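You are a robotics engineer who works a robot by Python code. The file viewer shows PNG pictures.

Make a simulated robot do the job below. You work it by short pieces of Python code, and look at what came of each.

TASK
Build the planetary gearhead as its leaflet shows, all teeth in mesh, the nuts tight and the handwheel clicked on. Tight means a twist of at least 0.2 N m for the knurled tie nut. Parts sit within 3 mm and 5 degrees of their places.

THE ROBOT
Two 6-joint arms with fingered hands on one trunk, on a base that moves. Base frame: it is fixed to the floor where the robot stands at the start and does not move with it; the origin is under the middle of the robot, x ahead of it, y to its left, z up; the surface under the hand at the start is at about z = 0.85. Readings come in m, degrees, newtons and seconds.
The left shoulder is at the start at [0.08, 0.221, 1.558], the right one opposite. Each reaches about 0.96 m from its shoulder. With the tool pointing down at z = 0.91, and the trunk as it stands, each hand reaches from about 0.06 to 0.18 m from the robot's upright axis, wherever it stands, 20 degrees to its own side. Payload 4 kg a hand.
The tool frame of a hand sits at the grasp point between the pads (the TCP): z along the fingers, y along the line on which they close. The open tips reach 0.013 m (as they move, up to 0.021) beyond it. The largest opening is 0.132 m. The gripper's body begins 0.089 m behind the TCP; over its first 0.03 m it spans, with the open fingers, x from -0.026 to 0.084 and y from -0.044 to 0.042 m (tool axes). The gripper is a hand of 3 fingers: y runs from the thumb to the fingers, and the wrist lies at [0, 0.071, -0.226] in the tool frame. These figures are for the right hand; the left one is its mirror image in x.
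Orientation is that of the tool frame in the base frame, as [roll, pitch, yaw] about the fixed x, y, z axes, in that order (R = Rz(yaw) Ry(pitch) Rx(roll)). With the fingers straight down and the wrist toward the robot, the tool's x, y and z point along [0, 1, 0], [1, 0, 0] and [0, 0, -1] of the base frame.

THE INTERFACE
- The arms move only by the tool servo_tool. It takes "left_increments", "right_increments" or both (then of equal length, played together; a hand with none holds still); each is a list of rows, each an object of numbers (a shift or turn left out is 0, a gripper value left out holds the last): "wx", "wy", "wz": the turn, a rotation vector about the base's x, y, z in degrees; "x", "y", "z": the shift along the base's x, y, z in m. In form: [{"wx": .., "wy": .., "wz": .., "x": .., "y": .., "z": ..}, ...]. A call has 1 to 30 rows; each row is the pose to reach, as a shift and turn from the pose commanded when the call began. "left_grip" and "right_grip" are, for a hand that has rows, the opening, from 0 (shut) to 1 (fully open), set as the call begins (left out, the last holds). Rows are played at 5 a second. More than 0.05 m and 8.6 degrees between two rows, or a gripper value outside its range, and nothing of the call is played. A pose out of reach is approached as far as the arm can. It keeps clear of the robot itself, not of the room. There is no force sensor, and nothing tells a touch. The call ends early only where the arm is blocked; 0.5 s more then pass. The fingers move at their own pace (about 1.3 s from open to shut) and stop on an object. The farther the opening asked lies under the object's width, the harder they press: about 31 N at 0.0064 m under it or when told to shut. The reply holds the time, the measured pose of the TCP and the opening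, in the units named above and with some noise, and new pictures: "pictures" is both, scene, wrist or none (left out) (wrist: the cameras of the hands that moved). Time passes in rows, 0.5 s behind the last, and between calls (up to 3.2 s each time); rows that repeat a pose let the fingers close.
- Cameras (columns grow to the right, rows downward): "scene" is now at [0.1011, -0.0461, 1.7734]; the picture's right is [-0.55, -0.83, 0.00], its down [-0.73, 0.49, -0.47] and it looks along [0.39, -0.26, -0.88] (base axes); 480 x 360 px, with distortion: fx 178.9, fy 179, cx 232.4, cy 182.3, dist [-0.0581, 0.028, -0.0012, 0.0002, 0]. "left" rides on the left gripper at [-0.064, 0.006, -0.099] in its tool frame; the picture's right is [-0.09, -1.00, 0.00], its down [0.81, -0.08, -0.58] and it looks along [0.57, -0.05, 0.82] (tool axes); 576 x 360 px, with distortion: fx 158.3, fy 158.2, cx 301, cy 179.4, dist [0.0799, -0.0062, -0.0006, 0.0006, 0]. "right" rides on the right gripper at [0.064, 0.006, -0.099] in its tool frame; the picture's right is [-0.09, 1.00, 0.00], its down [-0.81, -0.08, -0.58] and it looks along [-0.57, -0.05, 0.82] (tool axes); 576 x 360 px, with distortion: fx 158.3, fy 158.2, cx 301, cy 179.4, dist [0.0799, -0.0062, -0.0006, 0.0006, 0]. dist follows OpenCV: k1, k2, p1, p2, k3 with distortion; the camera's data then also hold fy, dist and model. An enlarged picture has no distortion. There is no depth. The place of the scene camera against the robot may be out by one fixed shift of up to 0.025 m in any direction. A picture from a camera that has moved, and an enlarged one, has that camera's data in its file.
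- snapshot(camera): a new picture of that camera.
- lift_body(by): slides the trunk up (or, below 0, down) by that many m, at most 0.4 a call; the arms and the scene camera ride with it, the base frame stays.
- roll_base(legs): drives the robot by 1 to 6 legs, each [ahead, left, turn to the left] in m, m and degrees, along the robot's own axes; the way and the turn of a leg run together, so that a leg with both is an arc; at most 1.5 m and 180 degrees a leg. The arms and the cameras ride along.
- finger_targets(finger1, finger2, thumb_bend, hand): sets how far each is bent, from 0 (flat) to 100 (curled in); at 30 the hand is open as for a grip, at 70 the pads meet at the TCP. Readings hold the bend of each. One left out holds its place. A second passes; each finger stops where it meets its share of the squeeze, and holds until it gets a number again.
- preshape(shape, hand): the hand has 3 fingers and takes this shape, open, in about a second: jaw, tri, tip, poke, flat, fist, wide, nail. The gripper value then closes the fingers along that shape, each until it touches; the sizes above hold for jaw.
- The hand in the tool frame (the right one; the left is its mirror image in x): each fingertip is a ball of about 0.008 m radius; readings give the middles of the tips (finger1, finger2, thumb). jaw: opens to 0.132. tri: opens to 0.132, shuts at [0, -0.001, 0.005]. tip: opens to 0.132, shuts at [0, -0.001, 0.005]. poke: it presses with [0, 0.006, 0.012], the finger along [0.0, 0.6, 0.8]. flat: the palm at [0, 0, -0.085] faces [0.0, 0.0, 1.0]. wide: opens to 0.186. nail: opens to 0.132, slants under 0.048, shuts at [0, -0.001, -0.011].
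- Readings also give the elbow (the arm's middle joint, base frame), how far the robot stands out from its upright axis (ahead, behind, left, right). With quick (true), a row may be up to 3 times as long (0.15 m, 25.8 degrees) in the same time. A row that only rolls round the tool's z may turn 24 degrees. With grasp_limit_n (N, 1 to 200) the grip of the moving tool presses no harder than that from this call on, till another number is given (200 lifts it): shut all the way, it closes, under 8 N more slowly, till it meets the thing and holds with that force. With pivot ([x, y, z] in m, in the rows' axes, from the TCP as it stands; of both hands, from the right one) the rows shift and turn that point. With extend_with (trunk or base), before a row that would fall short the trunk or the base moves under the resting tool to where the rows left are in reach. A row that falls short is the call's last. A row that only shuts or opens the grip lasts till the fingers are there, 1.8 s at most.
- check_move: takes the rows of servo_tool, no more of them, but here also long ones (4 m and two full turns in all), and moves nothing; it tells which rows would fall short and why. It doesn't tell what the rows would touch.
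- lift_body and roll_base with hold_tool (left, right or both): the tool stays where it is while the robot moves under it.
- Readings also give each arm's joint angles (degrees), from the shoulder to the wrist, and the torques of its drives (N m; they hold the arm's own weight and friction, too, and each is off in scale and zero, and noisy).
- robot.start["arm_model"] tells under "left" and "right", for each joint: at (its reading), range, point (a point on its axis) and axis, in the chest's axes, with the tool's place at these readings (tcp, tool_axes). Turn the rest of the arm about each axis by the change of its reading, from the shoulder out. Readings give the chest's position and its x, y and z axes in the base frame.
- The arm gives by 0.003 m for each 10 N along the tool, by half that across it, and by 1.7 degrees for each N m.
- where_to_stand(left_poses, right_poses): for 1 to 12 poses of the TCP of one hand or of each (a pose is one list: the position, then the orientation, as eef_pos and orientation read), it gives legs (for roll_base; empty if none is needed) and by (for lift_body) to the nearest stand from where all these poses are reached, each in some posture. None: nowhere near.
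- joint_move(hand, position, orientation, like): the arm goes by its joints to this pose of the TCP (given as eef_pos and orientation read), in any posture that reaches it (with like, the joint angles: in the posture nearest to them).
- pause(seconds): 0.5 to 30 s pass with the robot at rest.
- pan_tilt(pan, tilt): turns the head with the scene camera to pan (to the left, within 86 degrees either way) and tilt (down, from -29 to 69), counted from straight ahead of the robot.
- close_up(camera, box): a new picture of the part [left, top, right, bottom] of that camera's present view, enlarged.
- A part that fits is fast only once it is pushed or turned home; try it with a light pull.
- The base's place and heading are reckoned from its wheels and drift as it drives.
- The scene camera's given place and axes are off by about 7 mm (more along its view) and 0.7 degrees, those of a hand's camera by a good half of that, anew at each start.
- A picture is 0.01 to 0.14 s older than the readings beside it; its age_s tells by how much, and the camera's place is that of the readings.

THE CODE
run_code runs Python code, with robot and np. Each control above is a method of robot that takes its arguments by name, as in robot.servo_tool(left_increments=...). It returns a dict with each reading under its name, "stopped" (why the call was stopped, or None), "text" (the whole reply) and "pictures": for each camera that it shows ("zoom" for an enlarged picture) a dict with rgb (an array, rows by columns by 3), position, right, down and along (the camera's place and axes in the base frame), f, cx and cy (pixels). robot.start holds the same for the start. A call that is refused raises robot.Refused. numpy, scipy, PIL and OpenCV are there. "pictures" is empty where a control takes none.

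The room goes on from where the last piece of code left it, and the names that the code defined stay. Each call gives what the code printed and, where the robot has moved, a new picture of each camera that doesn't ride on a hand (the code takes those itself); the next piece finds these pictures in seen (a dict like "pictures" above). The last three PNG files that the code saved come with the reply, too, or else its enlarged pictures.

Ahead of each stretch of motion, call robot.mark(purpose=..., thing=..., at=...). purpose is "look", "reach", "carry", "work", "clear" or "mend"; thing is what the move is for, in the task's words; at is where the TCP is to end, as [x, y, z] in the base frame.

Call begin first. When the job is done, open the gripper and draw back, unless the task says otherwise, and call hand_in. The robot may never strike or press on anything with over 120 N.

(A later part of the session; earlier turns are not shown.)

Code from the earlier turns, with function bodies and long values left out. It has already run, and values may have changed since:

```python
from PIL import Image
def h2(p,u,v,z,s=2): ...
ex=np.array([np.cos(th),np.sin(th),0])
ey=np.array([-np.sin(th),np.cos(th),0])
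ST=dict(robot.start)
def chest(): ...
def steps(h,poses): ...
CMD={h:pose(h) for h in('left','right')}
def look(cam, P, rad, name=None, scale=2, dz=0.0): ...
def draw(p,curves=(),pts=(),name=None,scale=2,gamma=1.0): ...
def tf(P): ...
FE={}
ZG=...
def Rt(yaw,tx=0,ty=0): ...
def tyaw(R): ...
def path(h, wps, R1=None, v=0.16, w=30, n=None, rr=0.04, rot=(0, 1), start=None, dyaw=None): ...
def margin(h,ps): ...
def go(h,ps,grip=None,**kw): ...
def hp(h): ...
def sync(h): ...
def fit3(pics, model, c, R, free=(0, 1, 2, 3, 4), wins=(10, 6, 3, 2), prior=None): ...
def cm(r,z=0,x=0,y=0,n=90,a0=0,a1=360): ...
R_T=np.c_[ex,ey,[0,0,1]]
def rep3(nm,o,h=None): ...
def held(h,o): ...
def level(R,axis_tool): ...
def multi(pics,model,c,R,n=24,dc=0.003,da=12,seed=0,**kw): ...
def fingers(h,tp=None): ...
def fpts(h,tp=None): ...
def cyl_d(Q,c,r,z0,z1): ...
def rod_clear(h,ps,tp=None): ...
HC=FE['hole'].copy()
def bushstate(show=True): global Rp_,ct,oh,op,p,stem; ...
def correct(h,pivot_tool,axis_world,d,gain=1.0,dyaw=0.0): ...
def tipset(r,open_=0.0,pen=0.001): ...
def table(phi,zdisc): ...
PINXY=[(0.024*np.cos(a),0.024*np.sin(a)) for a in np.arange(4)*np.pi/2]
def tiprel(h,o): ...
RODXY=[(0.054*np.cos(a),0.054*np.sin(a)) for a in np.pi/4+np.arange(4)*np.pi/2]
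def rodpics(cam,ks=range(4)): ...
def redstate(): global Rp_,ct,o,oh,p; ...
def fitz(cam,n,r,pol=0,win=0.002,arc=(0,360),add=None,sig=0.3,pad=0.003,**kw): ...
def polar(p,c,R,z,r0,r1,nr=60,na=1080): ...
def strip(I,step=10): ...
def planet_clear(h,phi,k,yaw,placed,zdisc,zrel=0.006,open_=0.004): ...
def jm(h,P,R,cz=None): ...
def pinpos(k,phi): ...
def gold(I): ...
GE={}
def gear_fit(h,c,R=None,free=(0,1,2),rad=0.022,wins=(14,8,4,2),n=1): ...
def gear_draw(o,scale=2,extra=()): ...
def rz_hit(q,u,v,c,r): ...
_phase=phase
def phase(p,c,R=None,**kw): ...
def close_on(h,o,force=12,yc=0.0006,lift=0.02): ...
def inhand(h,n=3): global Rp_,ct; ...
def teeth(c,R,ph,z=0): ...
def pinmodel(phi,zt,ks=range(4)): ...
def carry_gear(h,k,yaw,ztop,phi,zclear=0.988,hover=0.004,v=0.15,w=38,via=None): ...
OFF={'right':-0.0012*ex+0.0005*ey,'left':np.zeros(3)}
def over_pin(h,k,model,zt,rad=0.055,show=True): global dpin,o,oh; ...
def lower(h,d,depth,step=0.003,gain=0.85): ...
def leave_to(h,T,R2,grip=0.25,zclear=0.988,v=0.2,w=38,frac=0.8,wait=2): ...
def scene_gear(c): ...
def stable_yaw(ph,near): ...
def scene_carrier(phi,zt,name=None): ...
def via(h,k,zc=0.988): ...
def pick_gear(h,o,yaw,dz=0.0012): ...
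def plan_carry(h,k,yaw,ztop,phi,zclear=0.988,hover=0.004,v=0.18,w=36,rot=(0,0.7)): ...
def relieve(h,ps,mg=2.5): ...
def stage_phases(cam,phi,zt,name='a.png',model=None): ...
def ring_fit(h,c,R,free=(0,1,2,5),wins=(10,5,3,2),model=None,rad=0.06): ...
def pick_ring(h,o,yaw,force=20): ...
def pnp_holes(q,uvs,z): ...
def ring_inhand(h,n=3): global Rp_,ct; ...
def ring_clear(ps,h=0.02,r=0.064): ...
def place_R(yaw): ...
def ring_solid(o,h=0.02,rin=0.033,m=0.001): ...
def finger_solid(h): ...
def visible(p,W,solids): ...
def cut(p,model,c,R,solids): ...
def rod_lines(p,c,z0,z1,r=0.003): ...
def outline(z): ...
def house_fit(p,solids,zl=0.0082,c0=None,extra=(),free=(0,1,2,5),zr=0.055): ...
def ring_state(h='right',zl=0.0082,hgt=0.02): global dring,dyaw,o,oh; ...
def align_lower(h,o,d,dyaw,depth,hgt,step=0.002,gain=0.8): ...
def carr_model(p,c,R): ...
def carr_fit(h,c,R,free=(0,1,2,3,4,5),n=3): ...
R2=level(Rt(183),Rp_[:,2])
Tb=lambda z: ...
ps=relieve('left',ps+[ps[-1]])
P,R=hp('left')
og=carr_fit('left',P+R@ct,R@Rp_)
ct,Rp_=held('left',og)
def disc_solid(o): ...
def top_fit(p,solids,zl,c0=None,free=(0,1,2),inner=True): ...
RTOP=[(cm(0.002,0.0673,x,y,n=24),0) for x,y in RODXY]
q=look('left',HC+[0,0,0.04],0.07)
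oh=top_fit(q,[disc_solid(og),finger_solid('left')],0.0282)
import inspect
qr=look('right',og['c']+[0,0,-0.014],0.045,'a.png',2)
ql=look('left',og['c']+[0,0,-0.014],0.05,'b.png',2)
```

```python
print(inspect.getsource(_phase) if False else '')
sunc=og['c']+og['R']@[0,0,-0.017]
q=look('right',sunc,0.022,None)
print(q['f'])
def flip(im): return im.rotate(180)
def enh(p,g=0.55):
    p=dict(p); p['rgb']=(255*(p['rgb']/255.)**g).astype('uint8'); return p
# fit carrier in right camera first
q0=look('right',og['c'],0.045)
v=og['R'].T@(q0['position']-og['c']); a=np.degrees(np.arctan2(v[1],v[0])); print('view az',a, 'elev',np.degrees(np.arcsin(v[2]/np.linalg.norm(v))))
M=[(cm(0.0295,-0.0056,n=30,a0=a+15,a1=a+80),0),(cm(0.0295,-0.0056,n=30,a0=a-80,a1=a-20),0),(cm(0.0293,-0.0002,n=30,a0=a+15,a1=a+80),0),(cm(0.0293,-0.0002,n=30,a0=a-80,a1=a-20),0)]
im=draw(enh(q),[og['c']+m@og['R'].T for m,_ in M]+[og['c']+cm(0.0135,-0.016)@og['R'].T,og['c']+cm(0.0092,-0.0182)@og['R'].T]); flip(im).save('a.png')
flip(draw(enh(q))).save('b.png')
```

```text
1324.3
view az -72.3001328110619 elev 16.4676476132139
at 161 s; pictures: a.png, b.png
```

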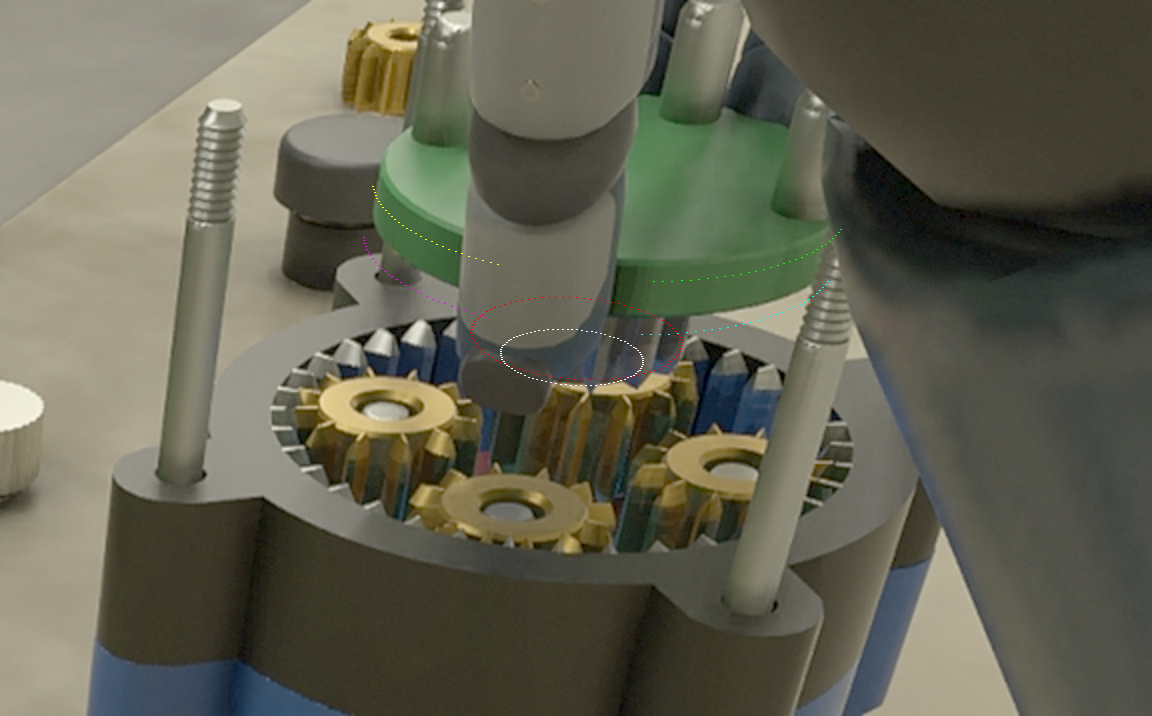

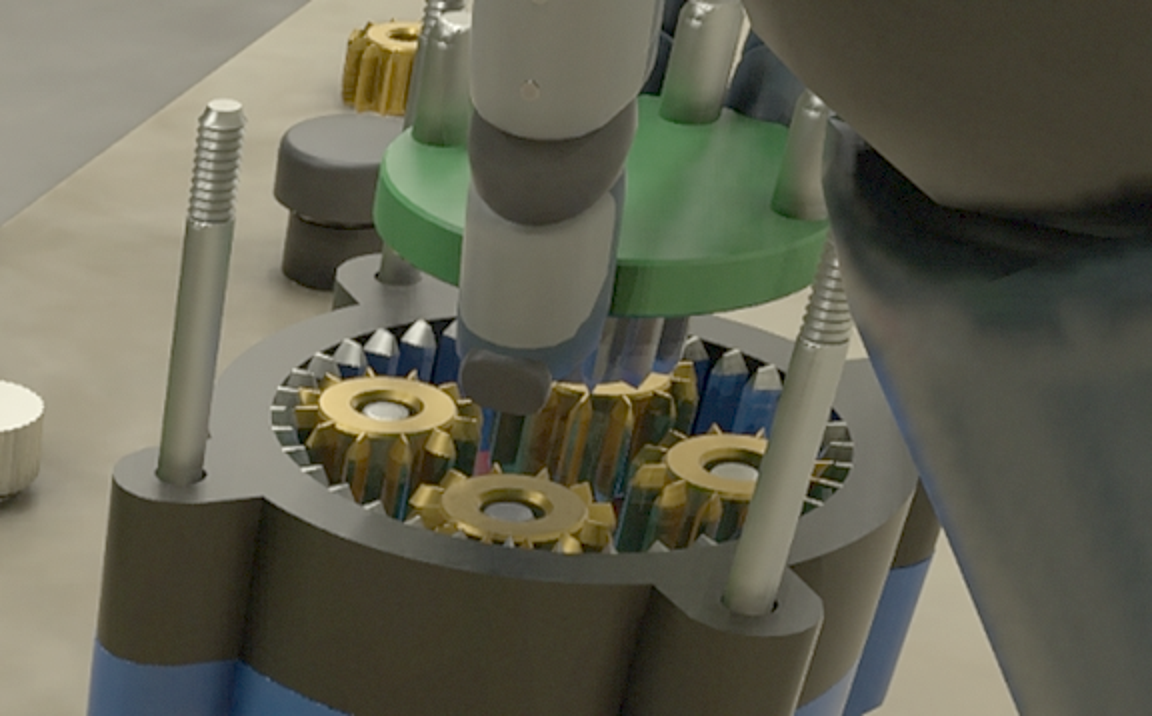

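```python
M=[(cm(0.0295,-0.0056,n=30,a0=a+8,a1=a+60),0),(cm(0.0295,-0.0056,n=30,a0=a-85,a1=a-35),0),(cm(0.0293,-0.0002,n=30,a0=a+8,a1=a+60),0),(cm(0.0293,-0.0002,n=30,a0=a-120,a1=a-35),0)]
c0=og['c']+[0,0,0.003]
dv=(og['c']-q['position']); dv/=np.linalg.norm(dv)
o=fit3([q],M,c0,og['R'],free=(0,1,2),wins=(8,4,3,2)); rep3('r',o)
# keep distance along the view
c1=o['c']-dv*((o['c']-og['c'])@dv); print(tf(c1))
cur=[c1+m@og['R'].T for m,_ in M]
def tooth(ph):
    A=np.radians(ph+30*np.arange(12)); A=A[np.cos(A-np.radians(a))>0]
    L=[np.c_[r*np.cos(A),r*np.sin(A),0*A+z] for r,z in [(0.0135,-0.0150),(0.0135,-0.0158),(0.0135,-0.0165),(0.013,-0.0172),(0.0125,-0.018),(0.012,-0.0186)]]
    return c1+np.concatenate(L)@og['R'].T
im=flip(draw(enh(q),cur[:2]+[tooth(0),tooth(15)]+[c1+cm(0.0135,-0.012,n=12,a0=a+90,a1=a+450)[:1]@og['R'].T],scale=4)); im.crop((1000,500,1500,850)).resize((1250,875),Image.BICUBIC).save('a.png')
flip(draw(enh(q),scale=4)).crop((1000,500,1500,850)).resize((1250,875),Image.BICUBIC).save('b.png')
```

```text
r [599.07, -224.02, 953.04] tilt(d,l) [-0.24 -0.05] yaw -2.81 n 53/120 rms 0.38
[ 599.1  -224.13  953.07]
at 161 s; pictures: a.png, b.png
```

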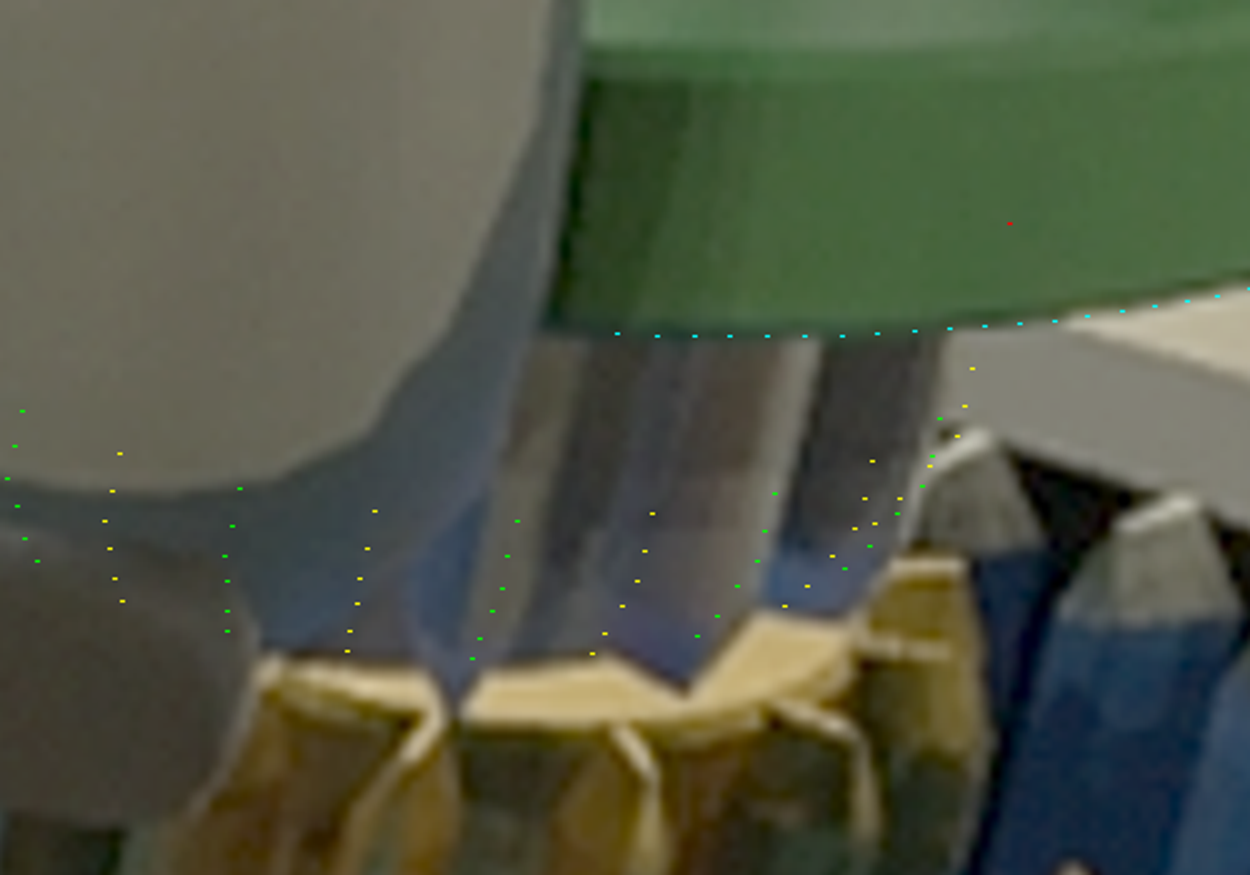

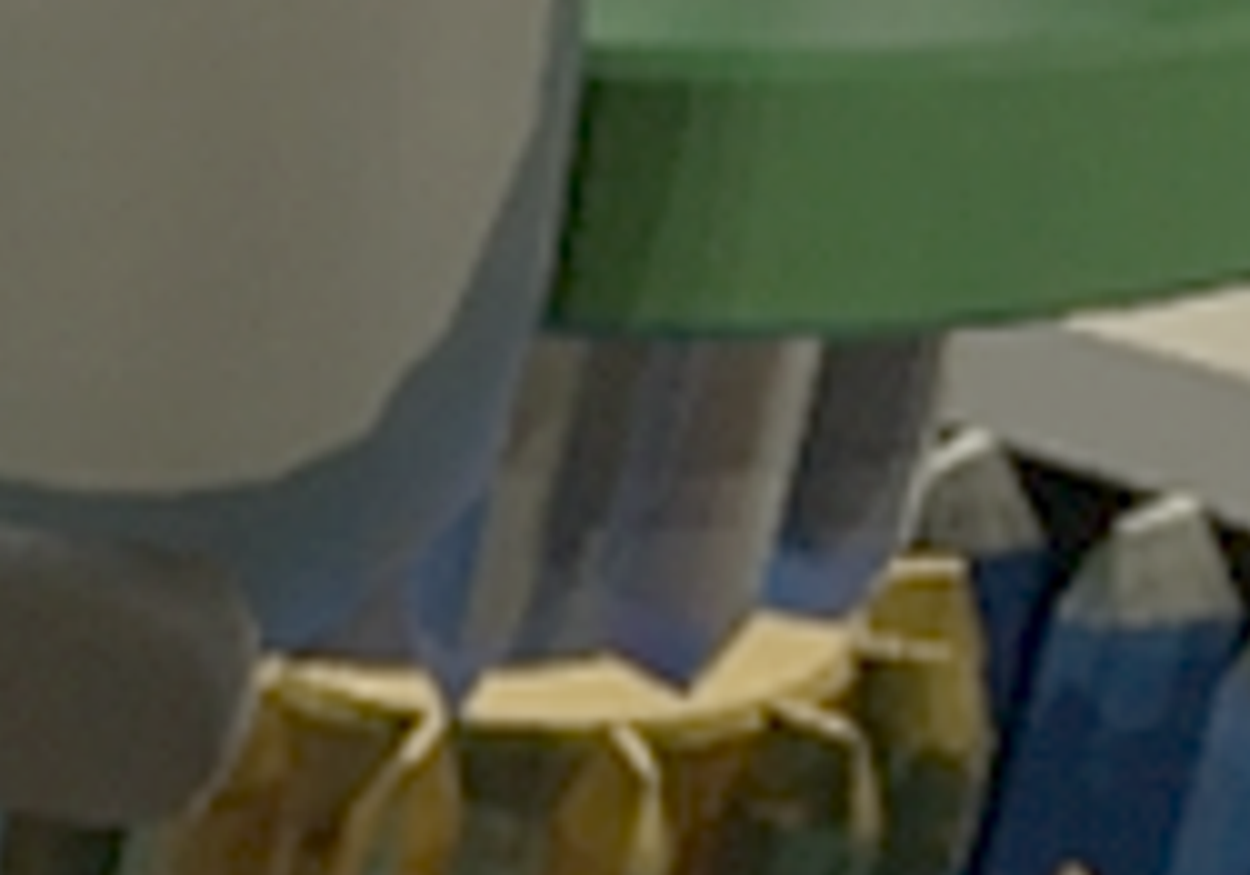

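```python
def carr_state(h='left',side=True):
    global og,oh,ct,Rp_,dsun,cyaw
    P,R=hp(h); og=carr_fit(h,P+R@ct,R@Rp_); ct,Rp_=held(h,og)
    q=look(h,HC+[0,0,0.035],0.068); oh=top_fit(q,[finger_solid(h),disc_solid(og)],0.0282,inner=False); rep3('house',oh)
    bot=og['c']-0.020*og['R'][:,2]; dsun=oh['c']+[0,0,0.0268]-bot; cyaw=float(np.degrees(np.arctan2(og['R'][:,0]@ey,og['R'][:,0]@ex)))
    print('sun bottom - planets top',tf(bot)-tf(oh['c']+[0,0,0.0268]),'hand',tf(P),'cmd',tf(CMD[h][0]),'tq',ST[h+'_joint torques'])
    draw(q,oh['curves']+og['curves'],name='a.png',gamma=0.7)
    if side:
        q=look('right',og['c']+[0,0,-0.014],0.03); flip(draw(enh(q,0.65))).save('b.png')
carr_state()
sync('left')
d=np.r_[dsun[:2]*0.9,0]
P2,R2=correct('left',ct,og['R'][:,2],d,gain=0.5,dyaw=-9-cyaw)
print(tf(P2),tyaw(R2))
ps=path('left',[P2+[0,0,-0.0005],P2+[0,0,dsun[2]+0.003]],R2,n=4,rot=(0,0.7)); print(rod_clear('left',ps),margin('left',ps),tf(ps[-1][0]))
```

```text
carrier [598.37, -224.84, 951.36] tilt(d,l) [-0.18 -0.01] yaw -2.77 n 177/250 rms 0.34 | in tool [0.75 0.37 1.8 ] axis [0.7  0.74]
tip r 35.3 z -2.5; tip r 36.5 z -3.2; tip r 34.1 z -3.0; 
house [598.53, -225.91, 895.82] tilt(d,l) [0. 0.] yaw 0.00 n 221/342 rms 0.36
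sun bottom - planets top [-0.1   1.07  8.74] hand [ 599.15 -225.2   953.15] cmd [ 599.18 -225.24  951.38] tq [0.22, 9.62, 0.47, 6.45, 0.54, 0.37, 0.07]
[ 599.2  -226.25  953.15] 176.58473203456225
10.6 (22.9, 2.6) [ 599.2  -226.25  947.41]
at 161 s; pictures: a.png, b.png
```

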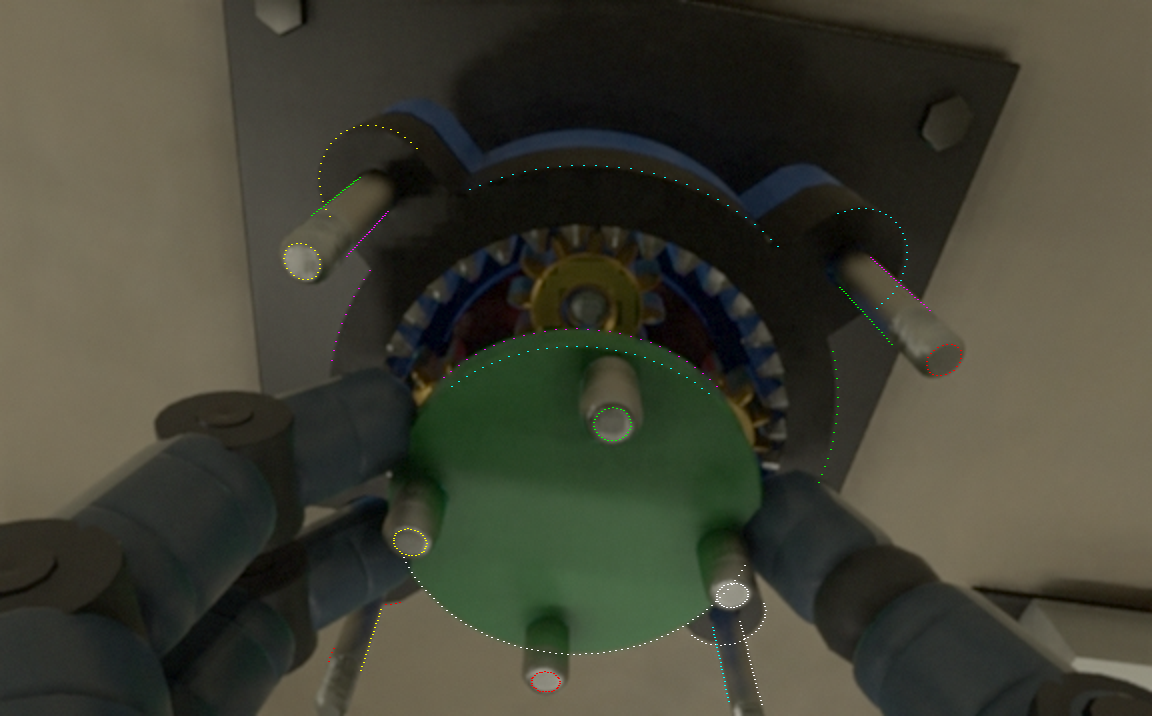

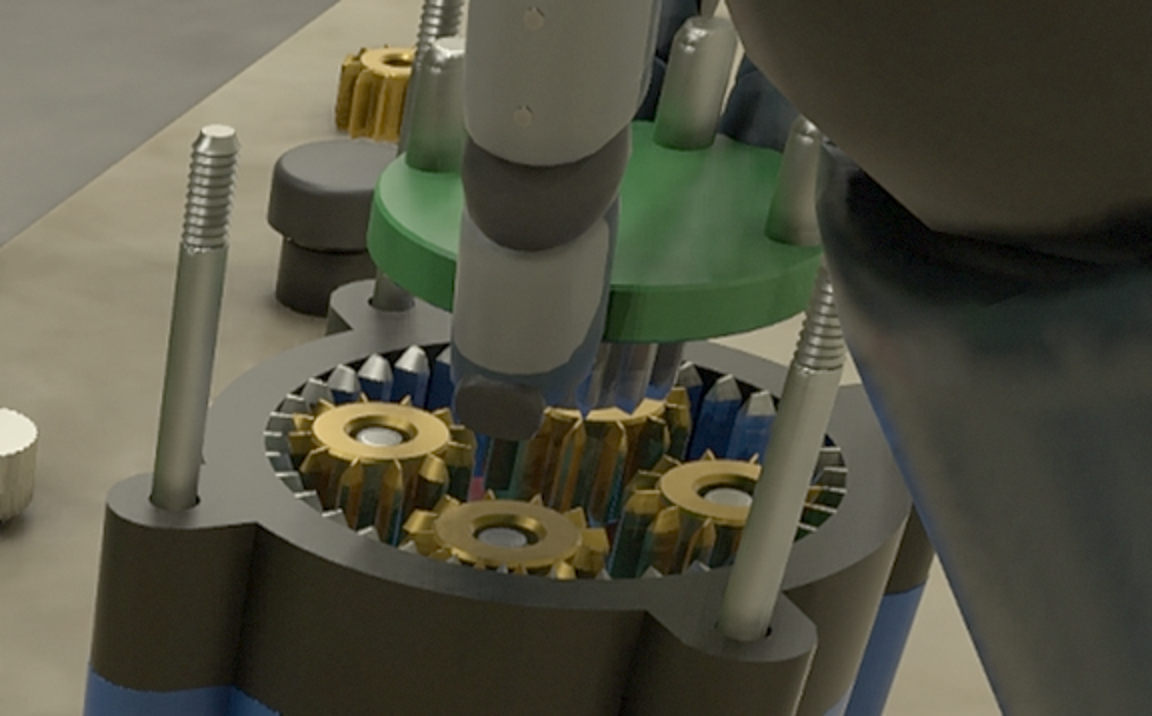

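```python
robot.mark(purpose='carry',thing='green carrier',at=[float(x) for x in ps[-1][0]+[0,0,-0.008]])
go('left',ps+[ps[-1]]); carr_state()
```

```text
rows 5 margin (22.9, 2.6) step [2.000e-03 2.965e+00]
left t 162.5 pos [ 0.4915 -0.4086  0.9461] ori [179.1, -0.7, 157.5] err mm [-1.4  0.4 -1.3] deg [ 0.18  0.02 -0.09] open 0.0508
carrier [597.47, -225.79, 944.99] tilt(d,l) [ 0.29 -0.15] yaw -9.02 n 162/250 rms 0.36 | in tool [0.82 0.4  2.  ] axis [0.39 0.76]
tip r 35.3 z -2.2; tip r 36.4 z -3.1; tip r 34.2 z -2.8; 
house [597.54, -225.73, 894.75] tilt(d,l) [0. 0.] yaw 0.00 n 254/372 rms 0.31
sun bottom - planets top [-0.17  0.    3.44] hand [ 598.29 -226.26  946.98] cmd [ 599.2  -226.25  947.41] tq [-0.14, 9.93, 0.66, 6.19, 0.59, 0.42, 0.07]
at 162 s; pictures: scene, a.png, b.png
```

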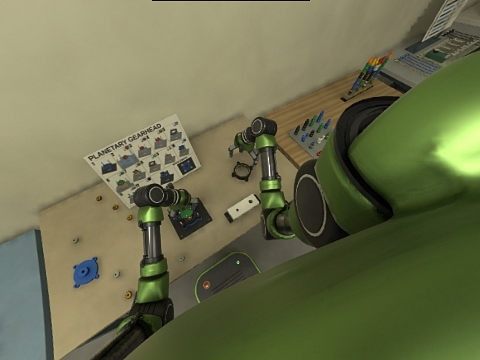

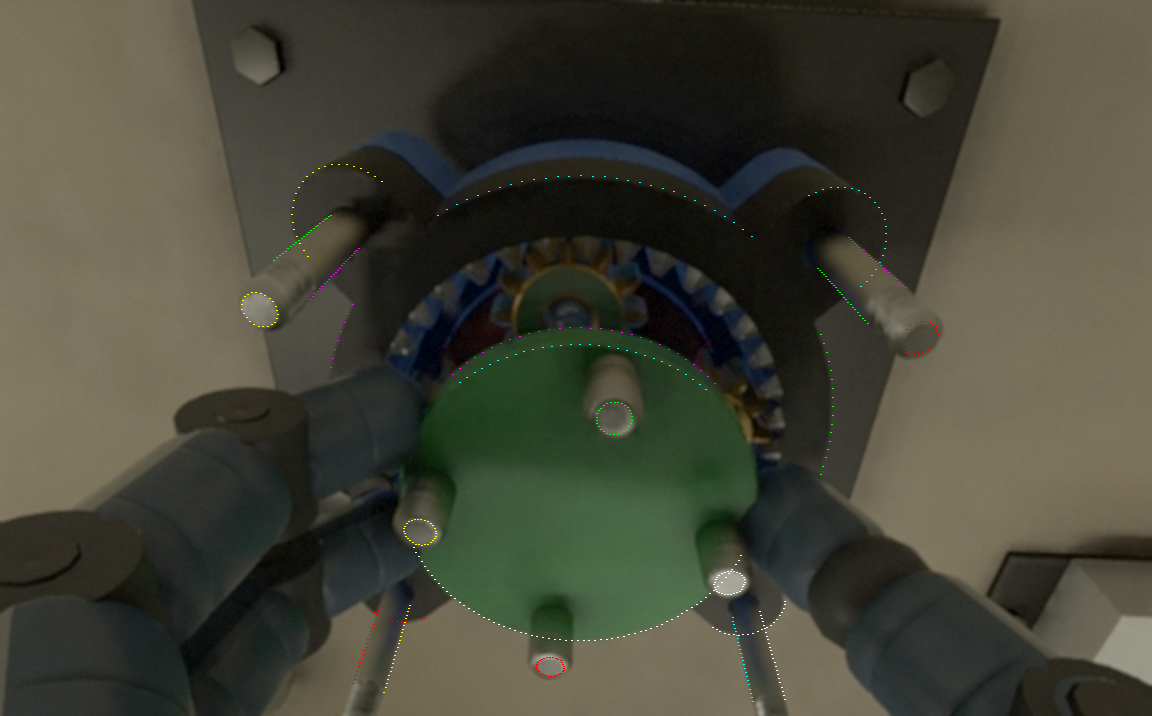

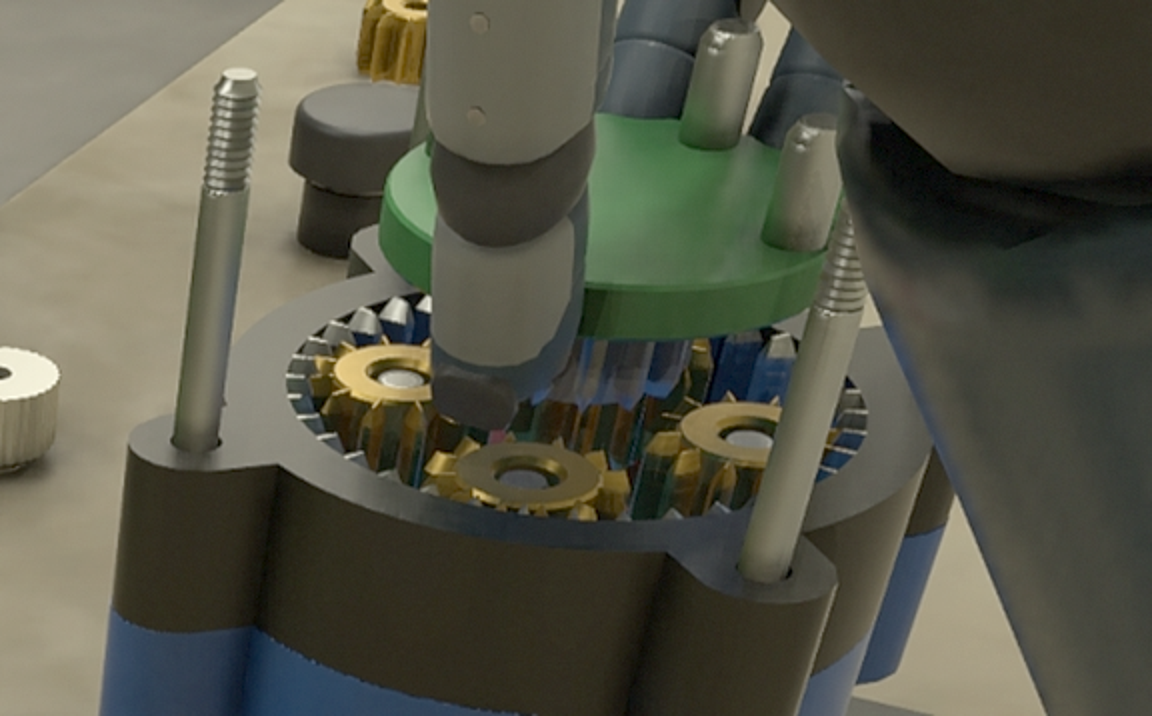

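```python
lower('left',dsun,0.0085,step=0.0022); carr_state()
```

```text
rows 5 margin (23.1, 1.0) step [0.002 0.   ]
left t 163.8 pos [ 0.4925 -0.4099  0.9371] ori [179.0, -0.6, 157.7] err mm [-0.5 -0.8 -1.8] deg [ 0.24 -0.11  0.11] open 0.0508
carrier [598.31, -226.22, 936.18] tilt(d,l) [ 0.21 -0.27] yaw -8.90 n 153/250 rms 0.32 | in tool [0.84 0.43 2.  ] axis [0.39 0.68]
tip r 35.3 z -2.3; tip r 36.4 z -3.1; tip r 34.2 z -2.8; 
house [598.66, -225.91, 894.47] tilt(d,l) [0. 0.] yaw 0.00 n 264/403 rms 0.36
sun bottom - planets top [-0.43 -0.22 -5.09] hand [ 599.14 -226.73  938.16] cmd [ 599.35 -226.25  938.91] tq [-0.6, 9.81, 0.58, 6.18, 0.56, 0.4, 0.08]
at 164 s; pictures: scene, a.png, b.png
```

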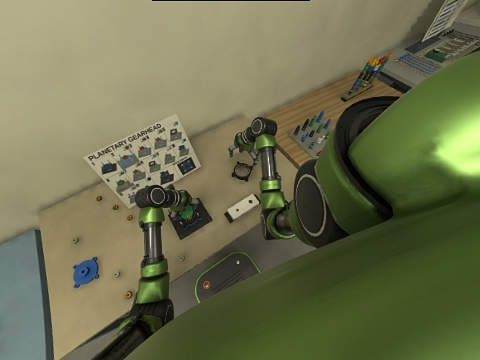

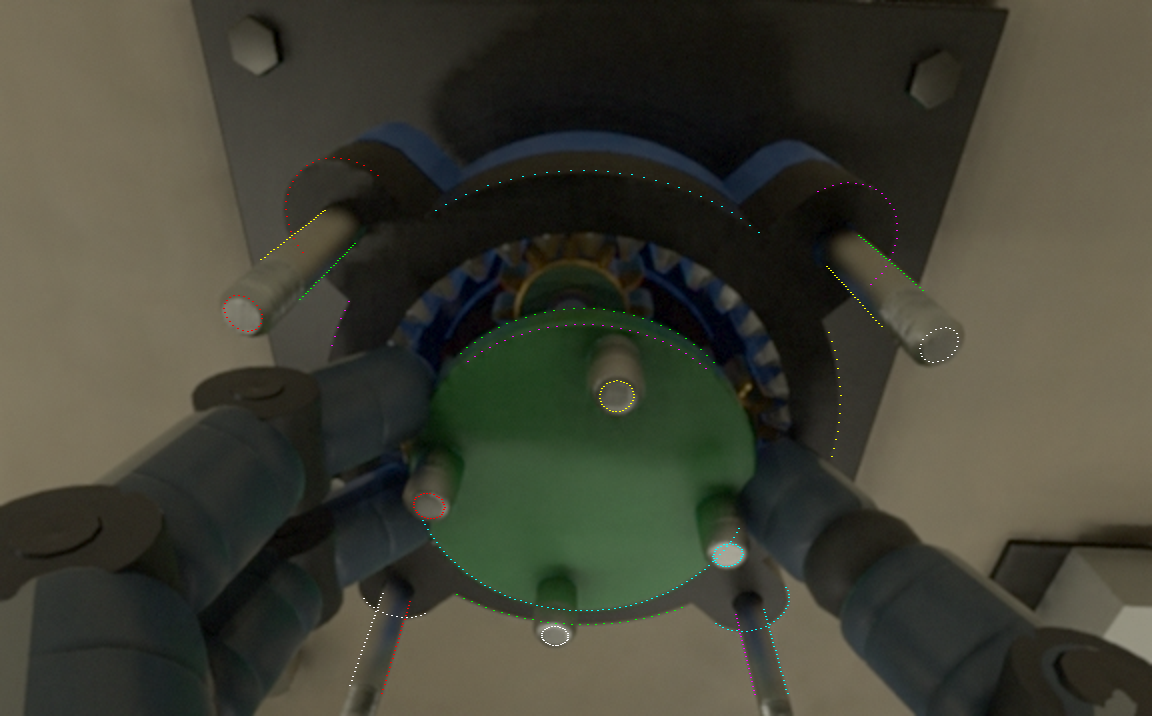

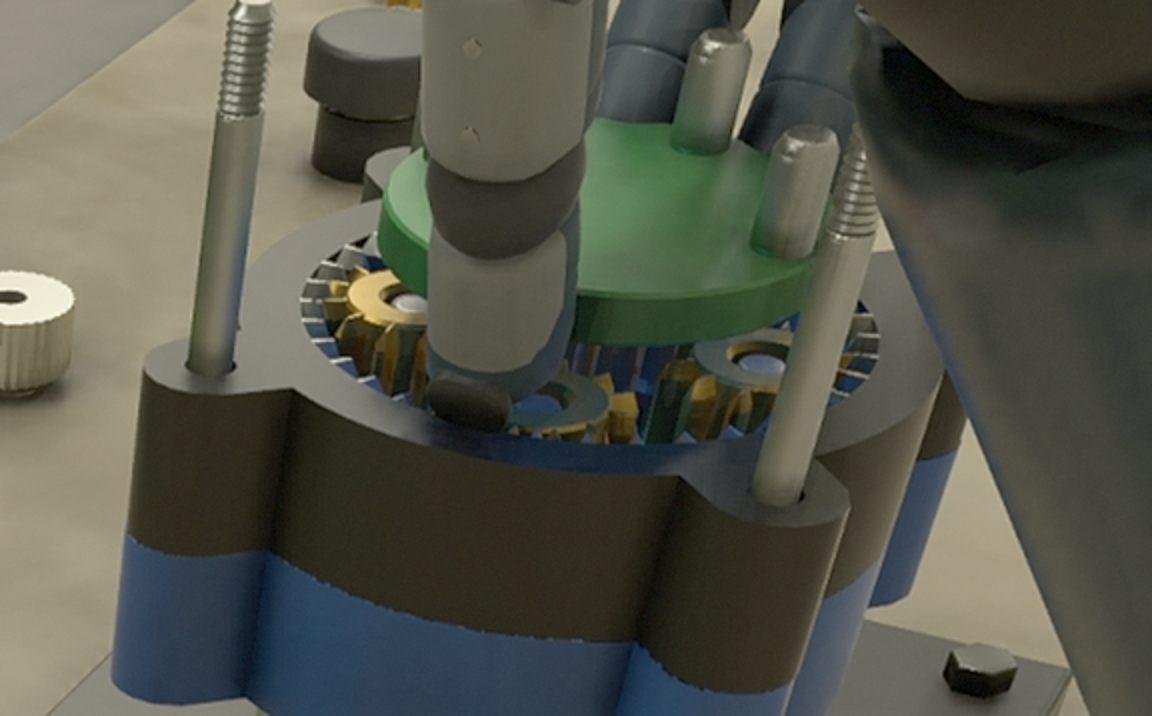

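```python
print(ST['left_fingertips'],ST['left_opening'])
zd=HC[2]+0.034
for ph_ in (-9,-4,0,4):
    print('phi',ph_,'beta',(15-2*ph_)%30)
    for k,placed,yr,cz in ((0,[],range(170,250,5),1.47),(3,[0],range(150,250,5),1.47),(2,[0,3],range(110,240,5),1.58),(1,[0,2,3],range(150,220,5),1.37)):
        out=[]
        for y in yr:
            c=planet_clear('left',ph_,k,y,placed,zd)
            if c.min()>0.5:
                j=jm('left',np.r_[pinpos(k,ph_)[:2],zd+0.02],Rt(y),cz)
                out.append((y,float(c.min()),j[0] if j else None))
        print('  k',k,out)
```

```text
[[-0.0117, 0.0334, 0.0046], [0.0124, 0.0349, 0.0056], [0.0014, -0.0338, 0.0044]] 0.0508
phi -9 beta 3
  k 0 [(225, 2.0, 6), (230, 1.5, 0)]
  k 3 [(200, 0.8, 29), (205, 2.3, 24), (210, 3.8, 18), (215, 5.5, 13), (220, 4.5, 7), (225, 2.9, 1), (230, 1.5, -5)]
  k 2 [(110, 0.8, 0), (115, 2.3, 2), (120, 3.7, 4), (125, 4.5, 7), (130, 4.5, 10), (135, 2.9, 12), (140, 1.5, 15)]
  k 1 [(165, 1.5, 2), (170, 3.2, 5), (175, 2.1, 7)]
phi -4 beta 23
  k 0 [(225, 3.7, 6), (230, 2.9, 0), (235, 1.5, -6)]
  k 3 [(205, 0.8, 24), (210, 2.3, 18), (215, 3.8, 13), (220, 5.5, 7), (225, 4.5, 1), (230, 2.4, -5)]
  k 2 [(115, 0.8, 2), (120, 2.3, 5), (125, 3.7, 7), (130, 4.5, 10), (135, 4.5, 13), (140, 2.8, 15)]
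  k 1 [(170, 1.5, 5), (175, 3.2, 7), (180, 2.1, 10)]
phi 0 beta 15
  k 0 [(220, 1.7, 12), (225, 4.9, 6), (230, 4.2, 1), (235, 2.6, -5), (240, 1.2, -5)]
  k 3 [(210, 1.1, 18), (215, 2.6, 13), (220, 4.2, 7), (225, 4.5, 1), (230, 1.3, -5)]
  k 2 [(120, 1.1, 5), (125, 2.6, 7), (130, 3.8, 10), (135, 4.7, 13), (140, 1.7, 16)]
  k 1 [(175, 1.8, 7), (180, 3.3, 10), (185, 1.8, 12)]
phi 4 beta 7
  k 0 [(220, 2.8, 12), (225, 4.5, 7), (230, 5.5, 1), (235, 3.8, -5), (240, 2.3, -5), (245, 1.0, 1)]
  k 3 [(215, 1.4, 13), (220, 2.9, 7), (225, 3.2, 1)]
  k 2 [(125, 1.4, 7), (130, 2.9, 10), (135, 3.7, 13)]
  k 1 [(180, 2.1, 10), (185, 3.2, 12), (190, 1.5, 14)]
at 164 s; pictures: none, as the robot has not moved
```

```python
robot.mark(purpose='clear',thing='green carrier',at=[float(x) for x in CMD['left'][0]+[0,0,0.003]])
P,R=CMD['left']
go('left',[(P,R),(P+[0,0,0.0005],R),(P+[0,0,0.002],R),(P+[0,0,0.003],R)],grip=0.49)
print(ST['left_fingertips'])
c=og['c']+[0,0,-0.0075]; og=carr_fit('left',c,og['R'])
q=look('left',HC+[0,0,0.035],0.068); oh=top_fit(q,[finger_solid('left'),disc_solid(og)],0.0282,inner=False); rep3('house',oh); print('disc top - floor',tf(og['c'])-tf(oh['c']))
draw(q,oh['curves']+og['curves'],name='a.png',gamma=0.7)
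q=look('right',og['c']+[0,0,-0.004],0.03); flip(draw(enh(q,0.65))).save('b.png')
```

```text
rows 4 margin (23.7, 0.8) step [0.002 0.   ]
left t 165.8 pos [ 0.4913 -0.4091  0.9399] ori [179.1, -0.6, 157.6] err mm [-1.7 -0.  -2. ] deg [ 0.15 -0.07  0.01] open 0.0642
[[-0.0118, 0.0402, 0.005], [0.0122, 0.0405, 0.0064], [0.0002, -0.0409, 0.003]]
carrier [598.12, -225.78, 928.99] tilt(d,l) [0.32 0.04] yaw -10.01 n 141/250 rms 0.30 | in tool [-0.21  0.77 11.45] axis [0.25 0.91]
tip r 41.0 z 7.0; tip r 41.5 z 5.7; tip r 41.8 z 7.8; 
house [598.03, -225.84, 894.81] tilt(d,l) [0. 0.] yaw 0.00 n 290/411 rms 0.32
disc top - floor [ 0.09  0.06 34.18]
at 166 s; pictures: scene, a.png, b.png
```

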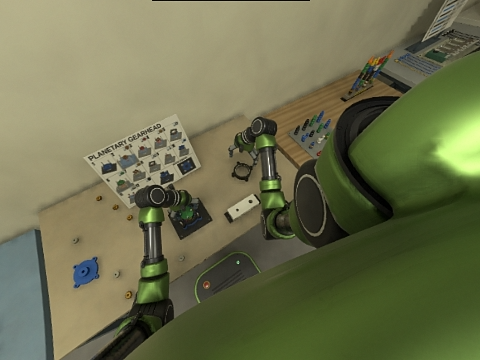

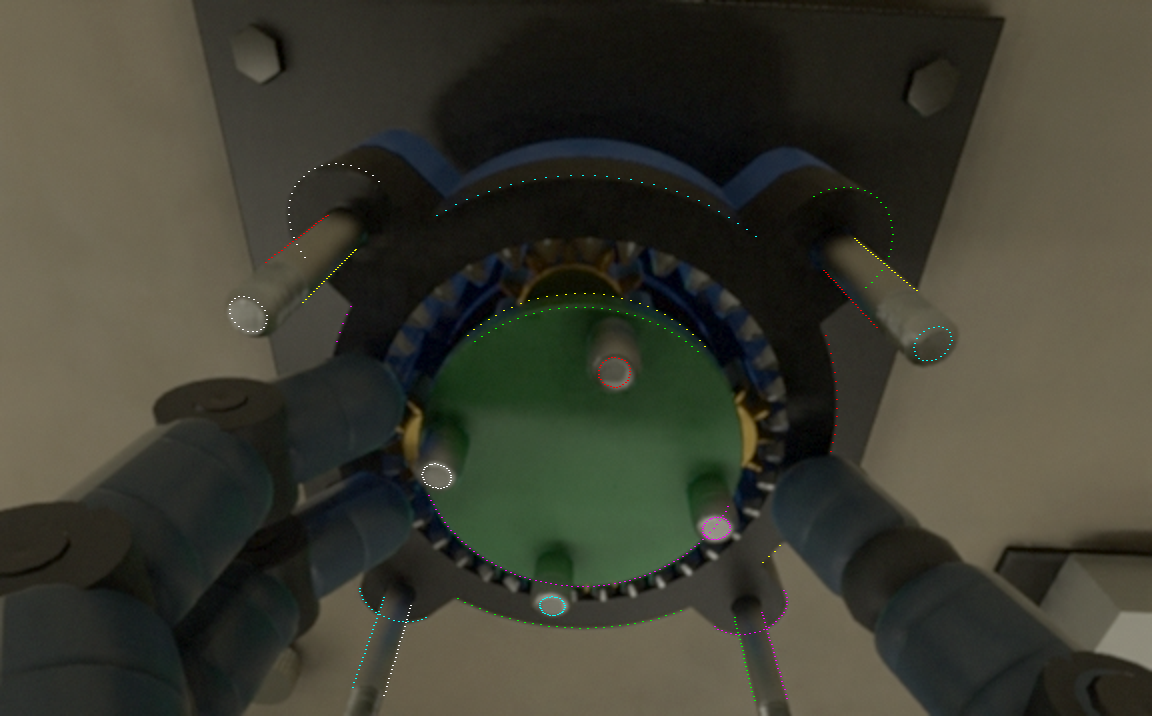

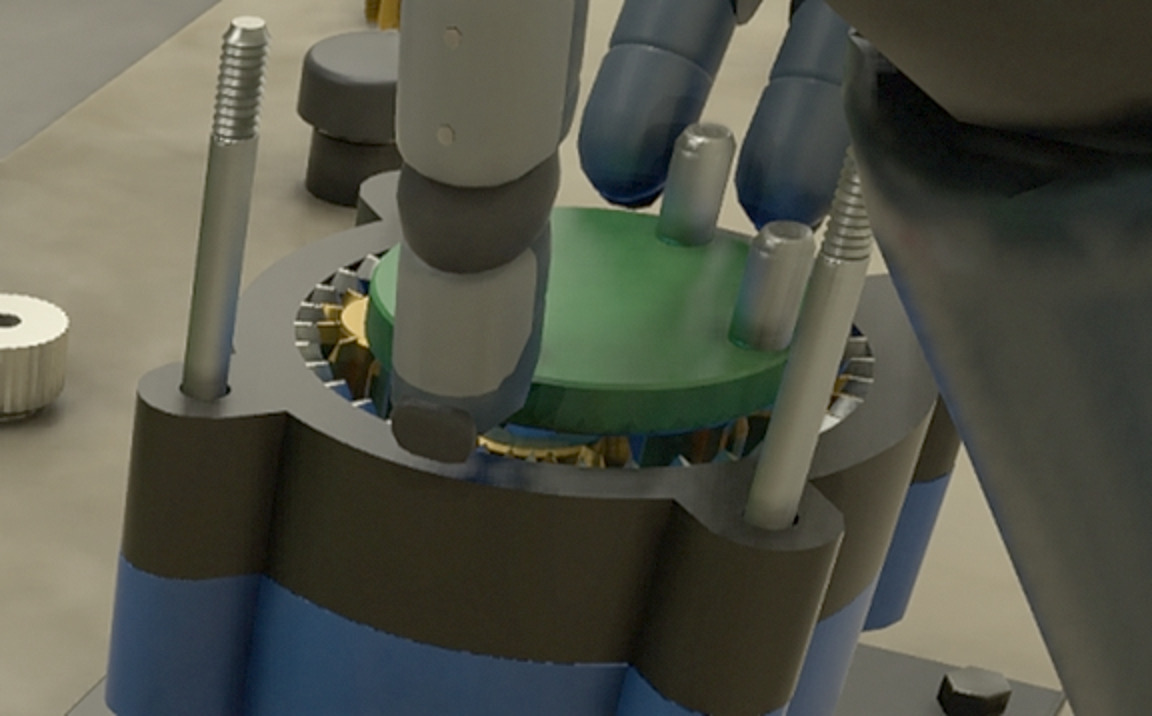

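```python
phi=-10.0; zd=HC[2]+0.034
import itertools
for k in range(4):
    for placed in ([],[(k+1)%4],[(k+3)%4],[(k+1)%4,(k+3)%4]):
        out=[]
        for y in range(110,236,3):
            c=planet_clear('left',phi,k,y,placed,zd)
            if c.min()>1.4: out.append((y,float(c.min())))
        print('k',k,placed,out)
for cz in (1.37,1.42,1.47,1.52,1.58):
    print(cz,[(y,(jm('left',np.r_[HC[:2],zd+0.02],Rt(y),cz) or [None])[0]) for y in range(110,240,10)])
for n in ('g1','g2','g3','g4'):
    print(n,tf(GE[n][0]) if isinstance(GE[n],(tuple,list)) else GE[n])
```

```text
k 0 [] [(110, 1.8), (161, 3.1), (164, 1.5), (227, 2.0)]
k 0 [1] [(110, 1.8)]
k 0 [3] [(164, 1.5), (227, 2.0)]
k 0 [1, 3] []
k 1 [] [(158, 1.9), (161, 3.4), (164, 4.8), (167, 6.1), (170, 7.4), (173, 8.5), (176, 9.6), (179, 9.0), (182, 7.8), (185, 6.7), (188, 5.6), (191, 4.5), (194, 3.5), (197, 2.6), (200, 1.8)]
k 1 [2] [(164, 1.5), (167, 2.5), (170, 3.6), (173, 4.7), (176, 5.7), (179, 6.7), (182, 7.6), (185, 6.7), (188, 5.6), (191, 4.5), (194, 3.5), (197, 2.6), (200, 1.8)]
k 1 [0] [(158, 1.9), (161, 3.4), (164, 4.8), (167, 4.7), (170, 3.6), (173, 2.5), (176, 1.5)]
k 1 [2, 0] [(164, 1.5), (167, 2.5), (170, 3.6), (173, 2.5), (176, 1.5)]
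k 2 [] [(113, 2.0), (116, 2.9), (119, 3.8), (122, 4.8), (125, 5.9), (128, 4.8), (131, 3.8), (134, 2.9), (137, 2.0)]
k 2 [3] [(113, 2.0), (116, 2.9), (119, 3.8), (122, 4.8), (125, 5.8), (128, 4.8), (131, 3.8), (134, 2.9), (137, 2.0)]
k 2 [1] []
k 2 [3, 1] []
k 3 [] [(137, 2.0), (203, 2.0), (206, 2.9), (209, 3.8), (212, 4.8), (215, 5.9), (218, 4.8), (221, 3.8), (224, 2.9), (227, 2.0)]
k 3 [0] [(203, 2.0), (206, 2.9), (209, 3.8), (212, 4.8), (215, 5.8), (218, 4.8), (221, 3.8), (224, 2.9), (227, 2.0)]
k 3 [2] [(137, 2.0)]
k 3 [0, 2] []
1.37 [(110, -26), (120, -21), (130, -15), (140, -10), (150, -4), (160, 1), (170, 7), (180, 12), (190, 16), (200, 20), (210, 16), (220, 7), (230, -3)]
1.42 [(110, -21), (120, -16), (130, -10), (140, -4), (150, 1), (160, 7), (170, 13), (180, 18), (190, 24), (200, 28), (210, 19), (220, 8), (230, -2)]
1.47 [(110, -15), (120, -10), (130, -4), (140, 1), (150, 7), (160, 13), (170, 19), (180, 25), (190, 31), (200, 32), (210, 21), (220, 10), (230, -1)]
1.52 [(110, -8), (120, -3), (130, 2), (140, 8), (150, 14), (160, 20), (170, 26), (180, 32), (190, 38), (200, 36), (210, 25), (220, 12), (230, -1)]
1.58 [(110, 0), (120, 5), (130, 10), (140, 15), (150, 21), (160, 27), (170, 34), (180, 40), (190, 46), (200, 41), (210, 29), (220, 15), (230, 0)]
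g1 [941.93 121.14 864.5 ]
g2 [846.85  62.88 864.5 ]
g3 [755.97  19.92 864.5 ]
g4 [447.55 130.39 864.5 ]
at 166 s; pictures: none, as the robot has not moved
```

```python
for y in list(range(153,169,2))+list(range(220,232,2)): print(y,planet_clear('left',phi,0,y,[],zd),jm('left',np.r_[pinpos(0,phi)[:2],zd+0.02],Rt(y)),jm('left',np.r_[pinpos(0,phi)[:2],0.99],Rt(y)))
for n in ('g1','g2','g3','g4'):
    try: c,ph=scene_gear(GE[n][0]); print(n,tf(c)-tf(GE[n][0]),GE[n][1])
    except Exception as e: print(n,e)
for y in (148.6,178.6,208.6,238.6): print(y,jm('left',GE['g2'][0],Rt(y)),jm('left',GE['g2'][0]+[0,0,0.04],Rt(y)))
q=look('scene',GE['g2'][0],0.16,'a.png',2)
print(chest()[0])
```

```text
153 [-1.3  5.9 99. ] (9, 100) (5, 104)
155 [-0.3  5.9 99. ] (10, 101) (6, 106)
157 [ 0.8  5.4 99. ] (12, 103) (7, 107)
159 [ 1.9  4.7 99. ] (13, 104) (8, 109)
161 [ 3.1  4.  99. ] (14, 106) (9, 110)
163 [ 2.1  3.3 99. ] (15, 107) (10, 112)
165 [ 1.   2.7 99. ] (16, 109) (11, 113)
167 [-0.1  2.1 99. ] (17, 111) (13, 115)
220 [-1.2  4.2 99. ] (12, 160) (10, 162)
222 [-0.1  3.5 99. ] (9, 163) (8, 164)
224 [ 1.1  2.9 99. ] (7, 165) (6, 166)
226 [ 2.2  2.3 99. ] (5, 167) (4, 168)
228 [ 3.4  1.7 99. ] (2, 170) (2, 170)
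230 [ 4.6  1.2 99. ] (0, 172) (-1, 173)
gear ([941.84, 120.96, 864.5], 'r 9.20', 87, 'rms 0.209')
phase [22.99  0.1 ]
g1 [-0.09 -0.18  0.  ] 23.450524464257683
gear ([846.32, 62.66, 864.5], 'r 9.20', 93, 'rms 0.200')
phase [13.17  0.1 ]
g2 [-0.53 -0.22  0.  ] 13.570560923090982
gear ([756.44, 19.72, 864.5], 'r 9.20', 94, 'rms 0.201')
phase [29.38  0.08]
g3 [ 0.47 -0.2   0.  ] 28.687527293541176
gear ([447.97, 130.55, 864.5], 'r 9.20', 119, 'rms 0.121')
phase [6.95 0.09]
g4 [0.42 0.16 0.  ] 7.001741401499267
148.6 None None
178.6 (14, 69) (21, 76)
208.6 (35, 98) (36, 103)
238.6 (43, 129) (39, 133)
[ 0.1024 -0.2597  1.4687]
at 166 s; pictures: a.png
```

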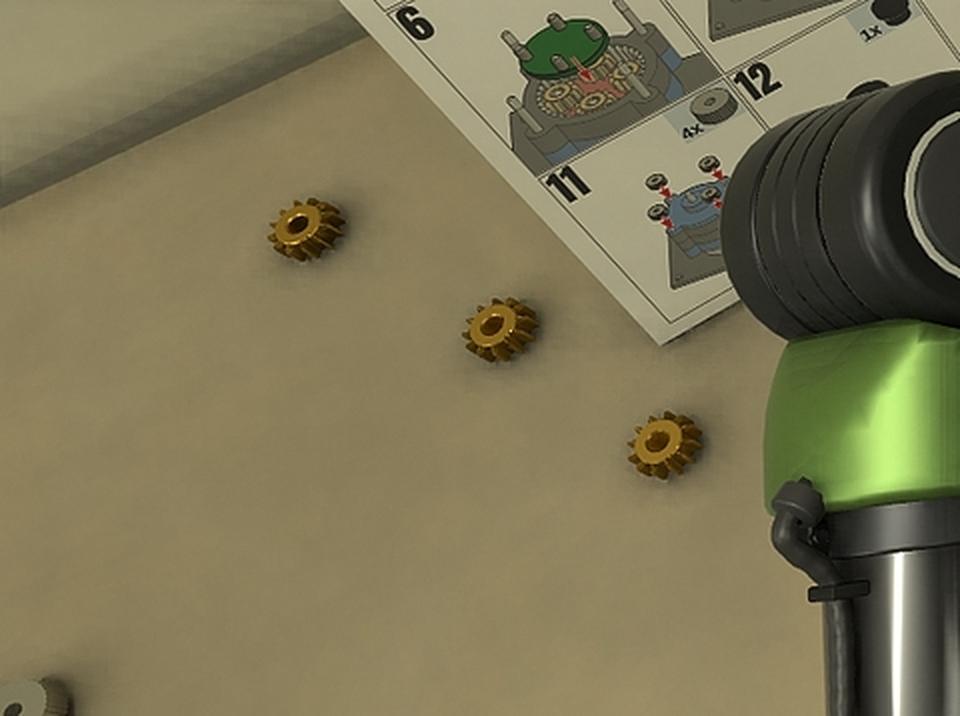

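```python
c0=h2(q,665,343,0.8521); print('corner',tf(c0))
for z in (0.86,0.88,0.9,0.93,0.96): print(z,tf(h2(q,500,168,z)),tf(h2(q,345,5,z)))
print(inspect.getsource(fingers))
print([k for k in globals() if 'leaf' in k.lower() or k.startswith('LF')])
g=GE['g2'][0]; T=g+[0,0,0.035]; R2=Rt(208.4,-1.5)
sync('left'); ps=leave_to('left',T,R2,wait=0,zclear=0.99,frac=0.75); print(margin('left',ps),steps('left',ps)); print([tf(p).round(0).tolist() for p,_ in ps])
F,rr=fpts('left',tipset(0.014,0.008,0.002)[0]); W=g+F@R2.T; print('min l of fingers',(np.array([tf(w) for w in W])[:,1]-rr*1e3).min())
```

```text
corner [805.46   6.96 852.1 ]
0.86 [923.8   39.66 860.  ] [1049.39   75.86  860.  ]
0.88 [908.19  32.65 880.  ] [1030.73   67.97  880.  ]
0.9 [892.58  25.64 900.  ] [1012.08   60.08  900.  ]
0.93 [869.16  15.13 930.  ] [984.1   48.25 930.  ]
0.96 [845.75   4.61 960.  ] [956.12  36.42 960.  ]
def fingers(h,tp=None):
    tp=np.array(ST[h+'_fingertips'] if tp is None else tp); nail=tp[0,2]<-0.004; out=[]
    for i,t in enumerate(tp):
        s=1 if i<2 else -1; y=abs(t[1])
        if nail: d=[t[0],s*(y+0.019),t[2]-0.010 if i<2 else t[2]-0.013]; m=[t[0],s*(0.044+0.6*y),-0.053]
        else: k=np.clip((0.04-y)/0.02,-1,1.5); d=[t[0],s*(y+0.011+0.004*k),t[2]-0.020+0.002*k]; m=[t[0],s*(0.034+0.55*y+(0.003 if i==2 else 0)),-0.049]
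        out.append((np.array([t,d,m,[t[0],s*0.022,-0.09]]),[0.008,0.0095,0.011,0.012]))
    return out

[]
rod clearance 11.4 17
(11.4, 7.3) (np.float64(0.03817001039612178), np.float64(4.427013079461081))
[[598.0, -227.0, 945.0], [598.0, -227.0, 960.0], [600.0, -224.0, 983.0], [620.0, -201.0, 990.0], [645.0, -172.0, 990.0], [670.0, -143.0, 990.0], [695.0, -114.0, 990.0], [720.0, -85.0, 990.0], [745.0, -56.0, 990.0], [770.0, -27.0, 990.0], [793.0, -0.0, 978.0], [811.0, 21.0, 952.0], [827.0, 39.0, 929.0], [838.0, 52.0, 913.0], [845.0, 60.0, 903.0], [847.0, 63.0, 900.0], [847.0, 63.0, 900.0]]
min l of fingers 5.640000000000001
at 166 s; pictures: none, as the robot has not moved
```

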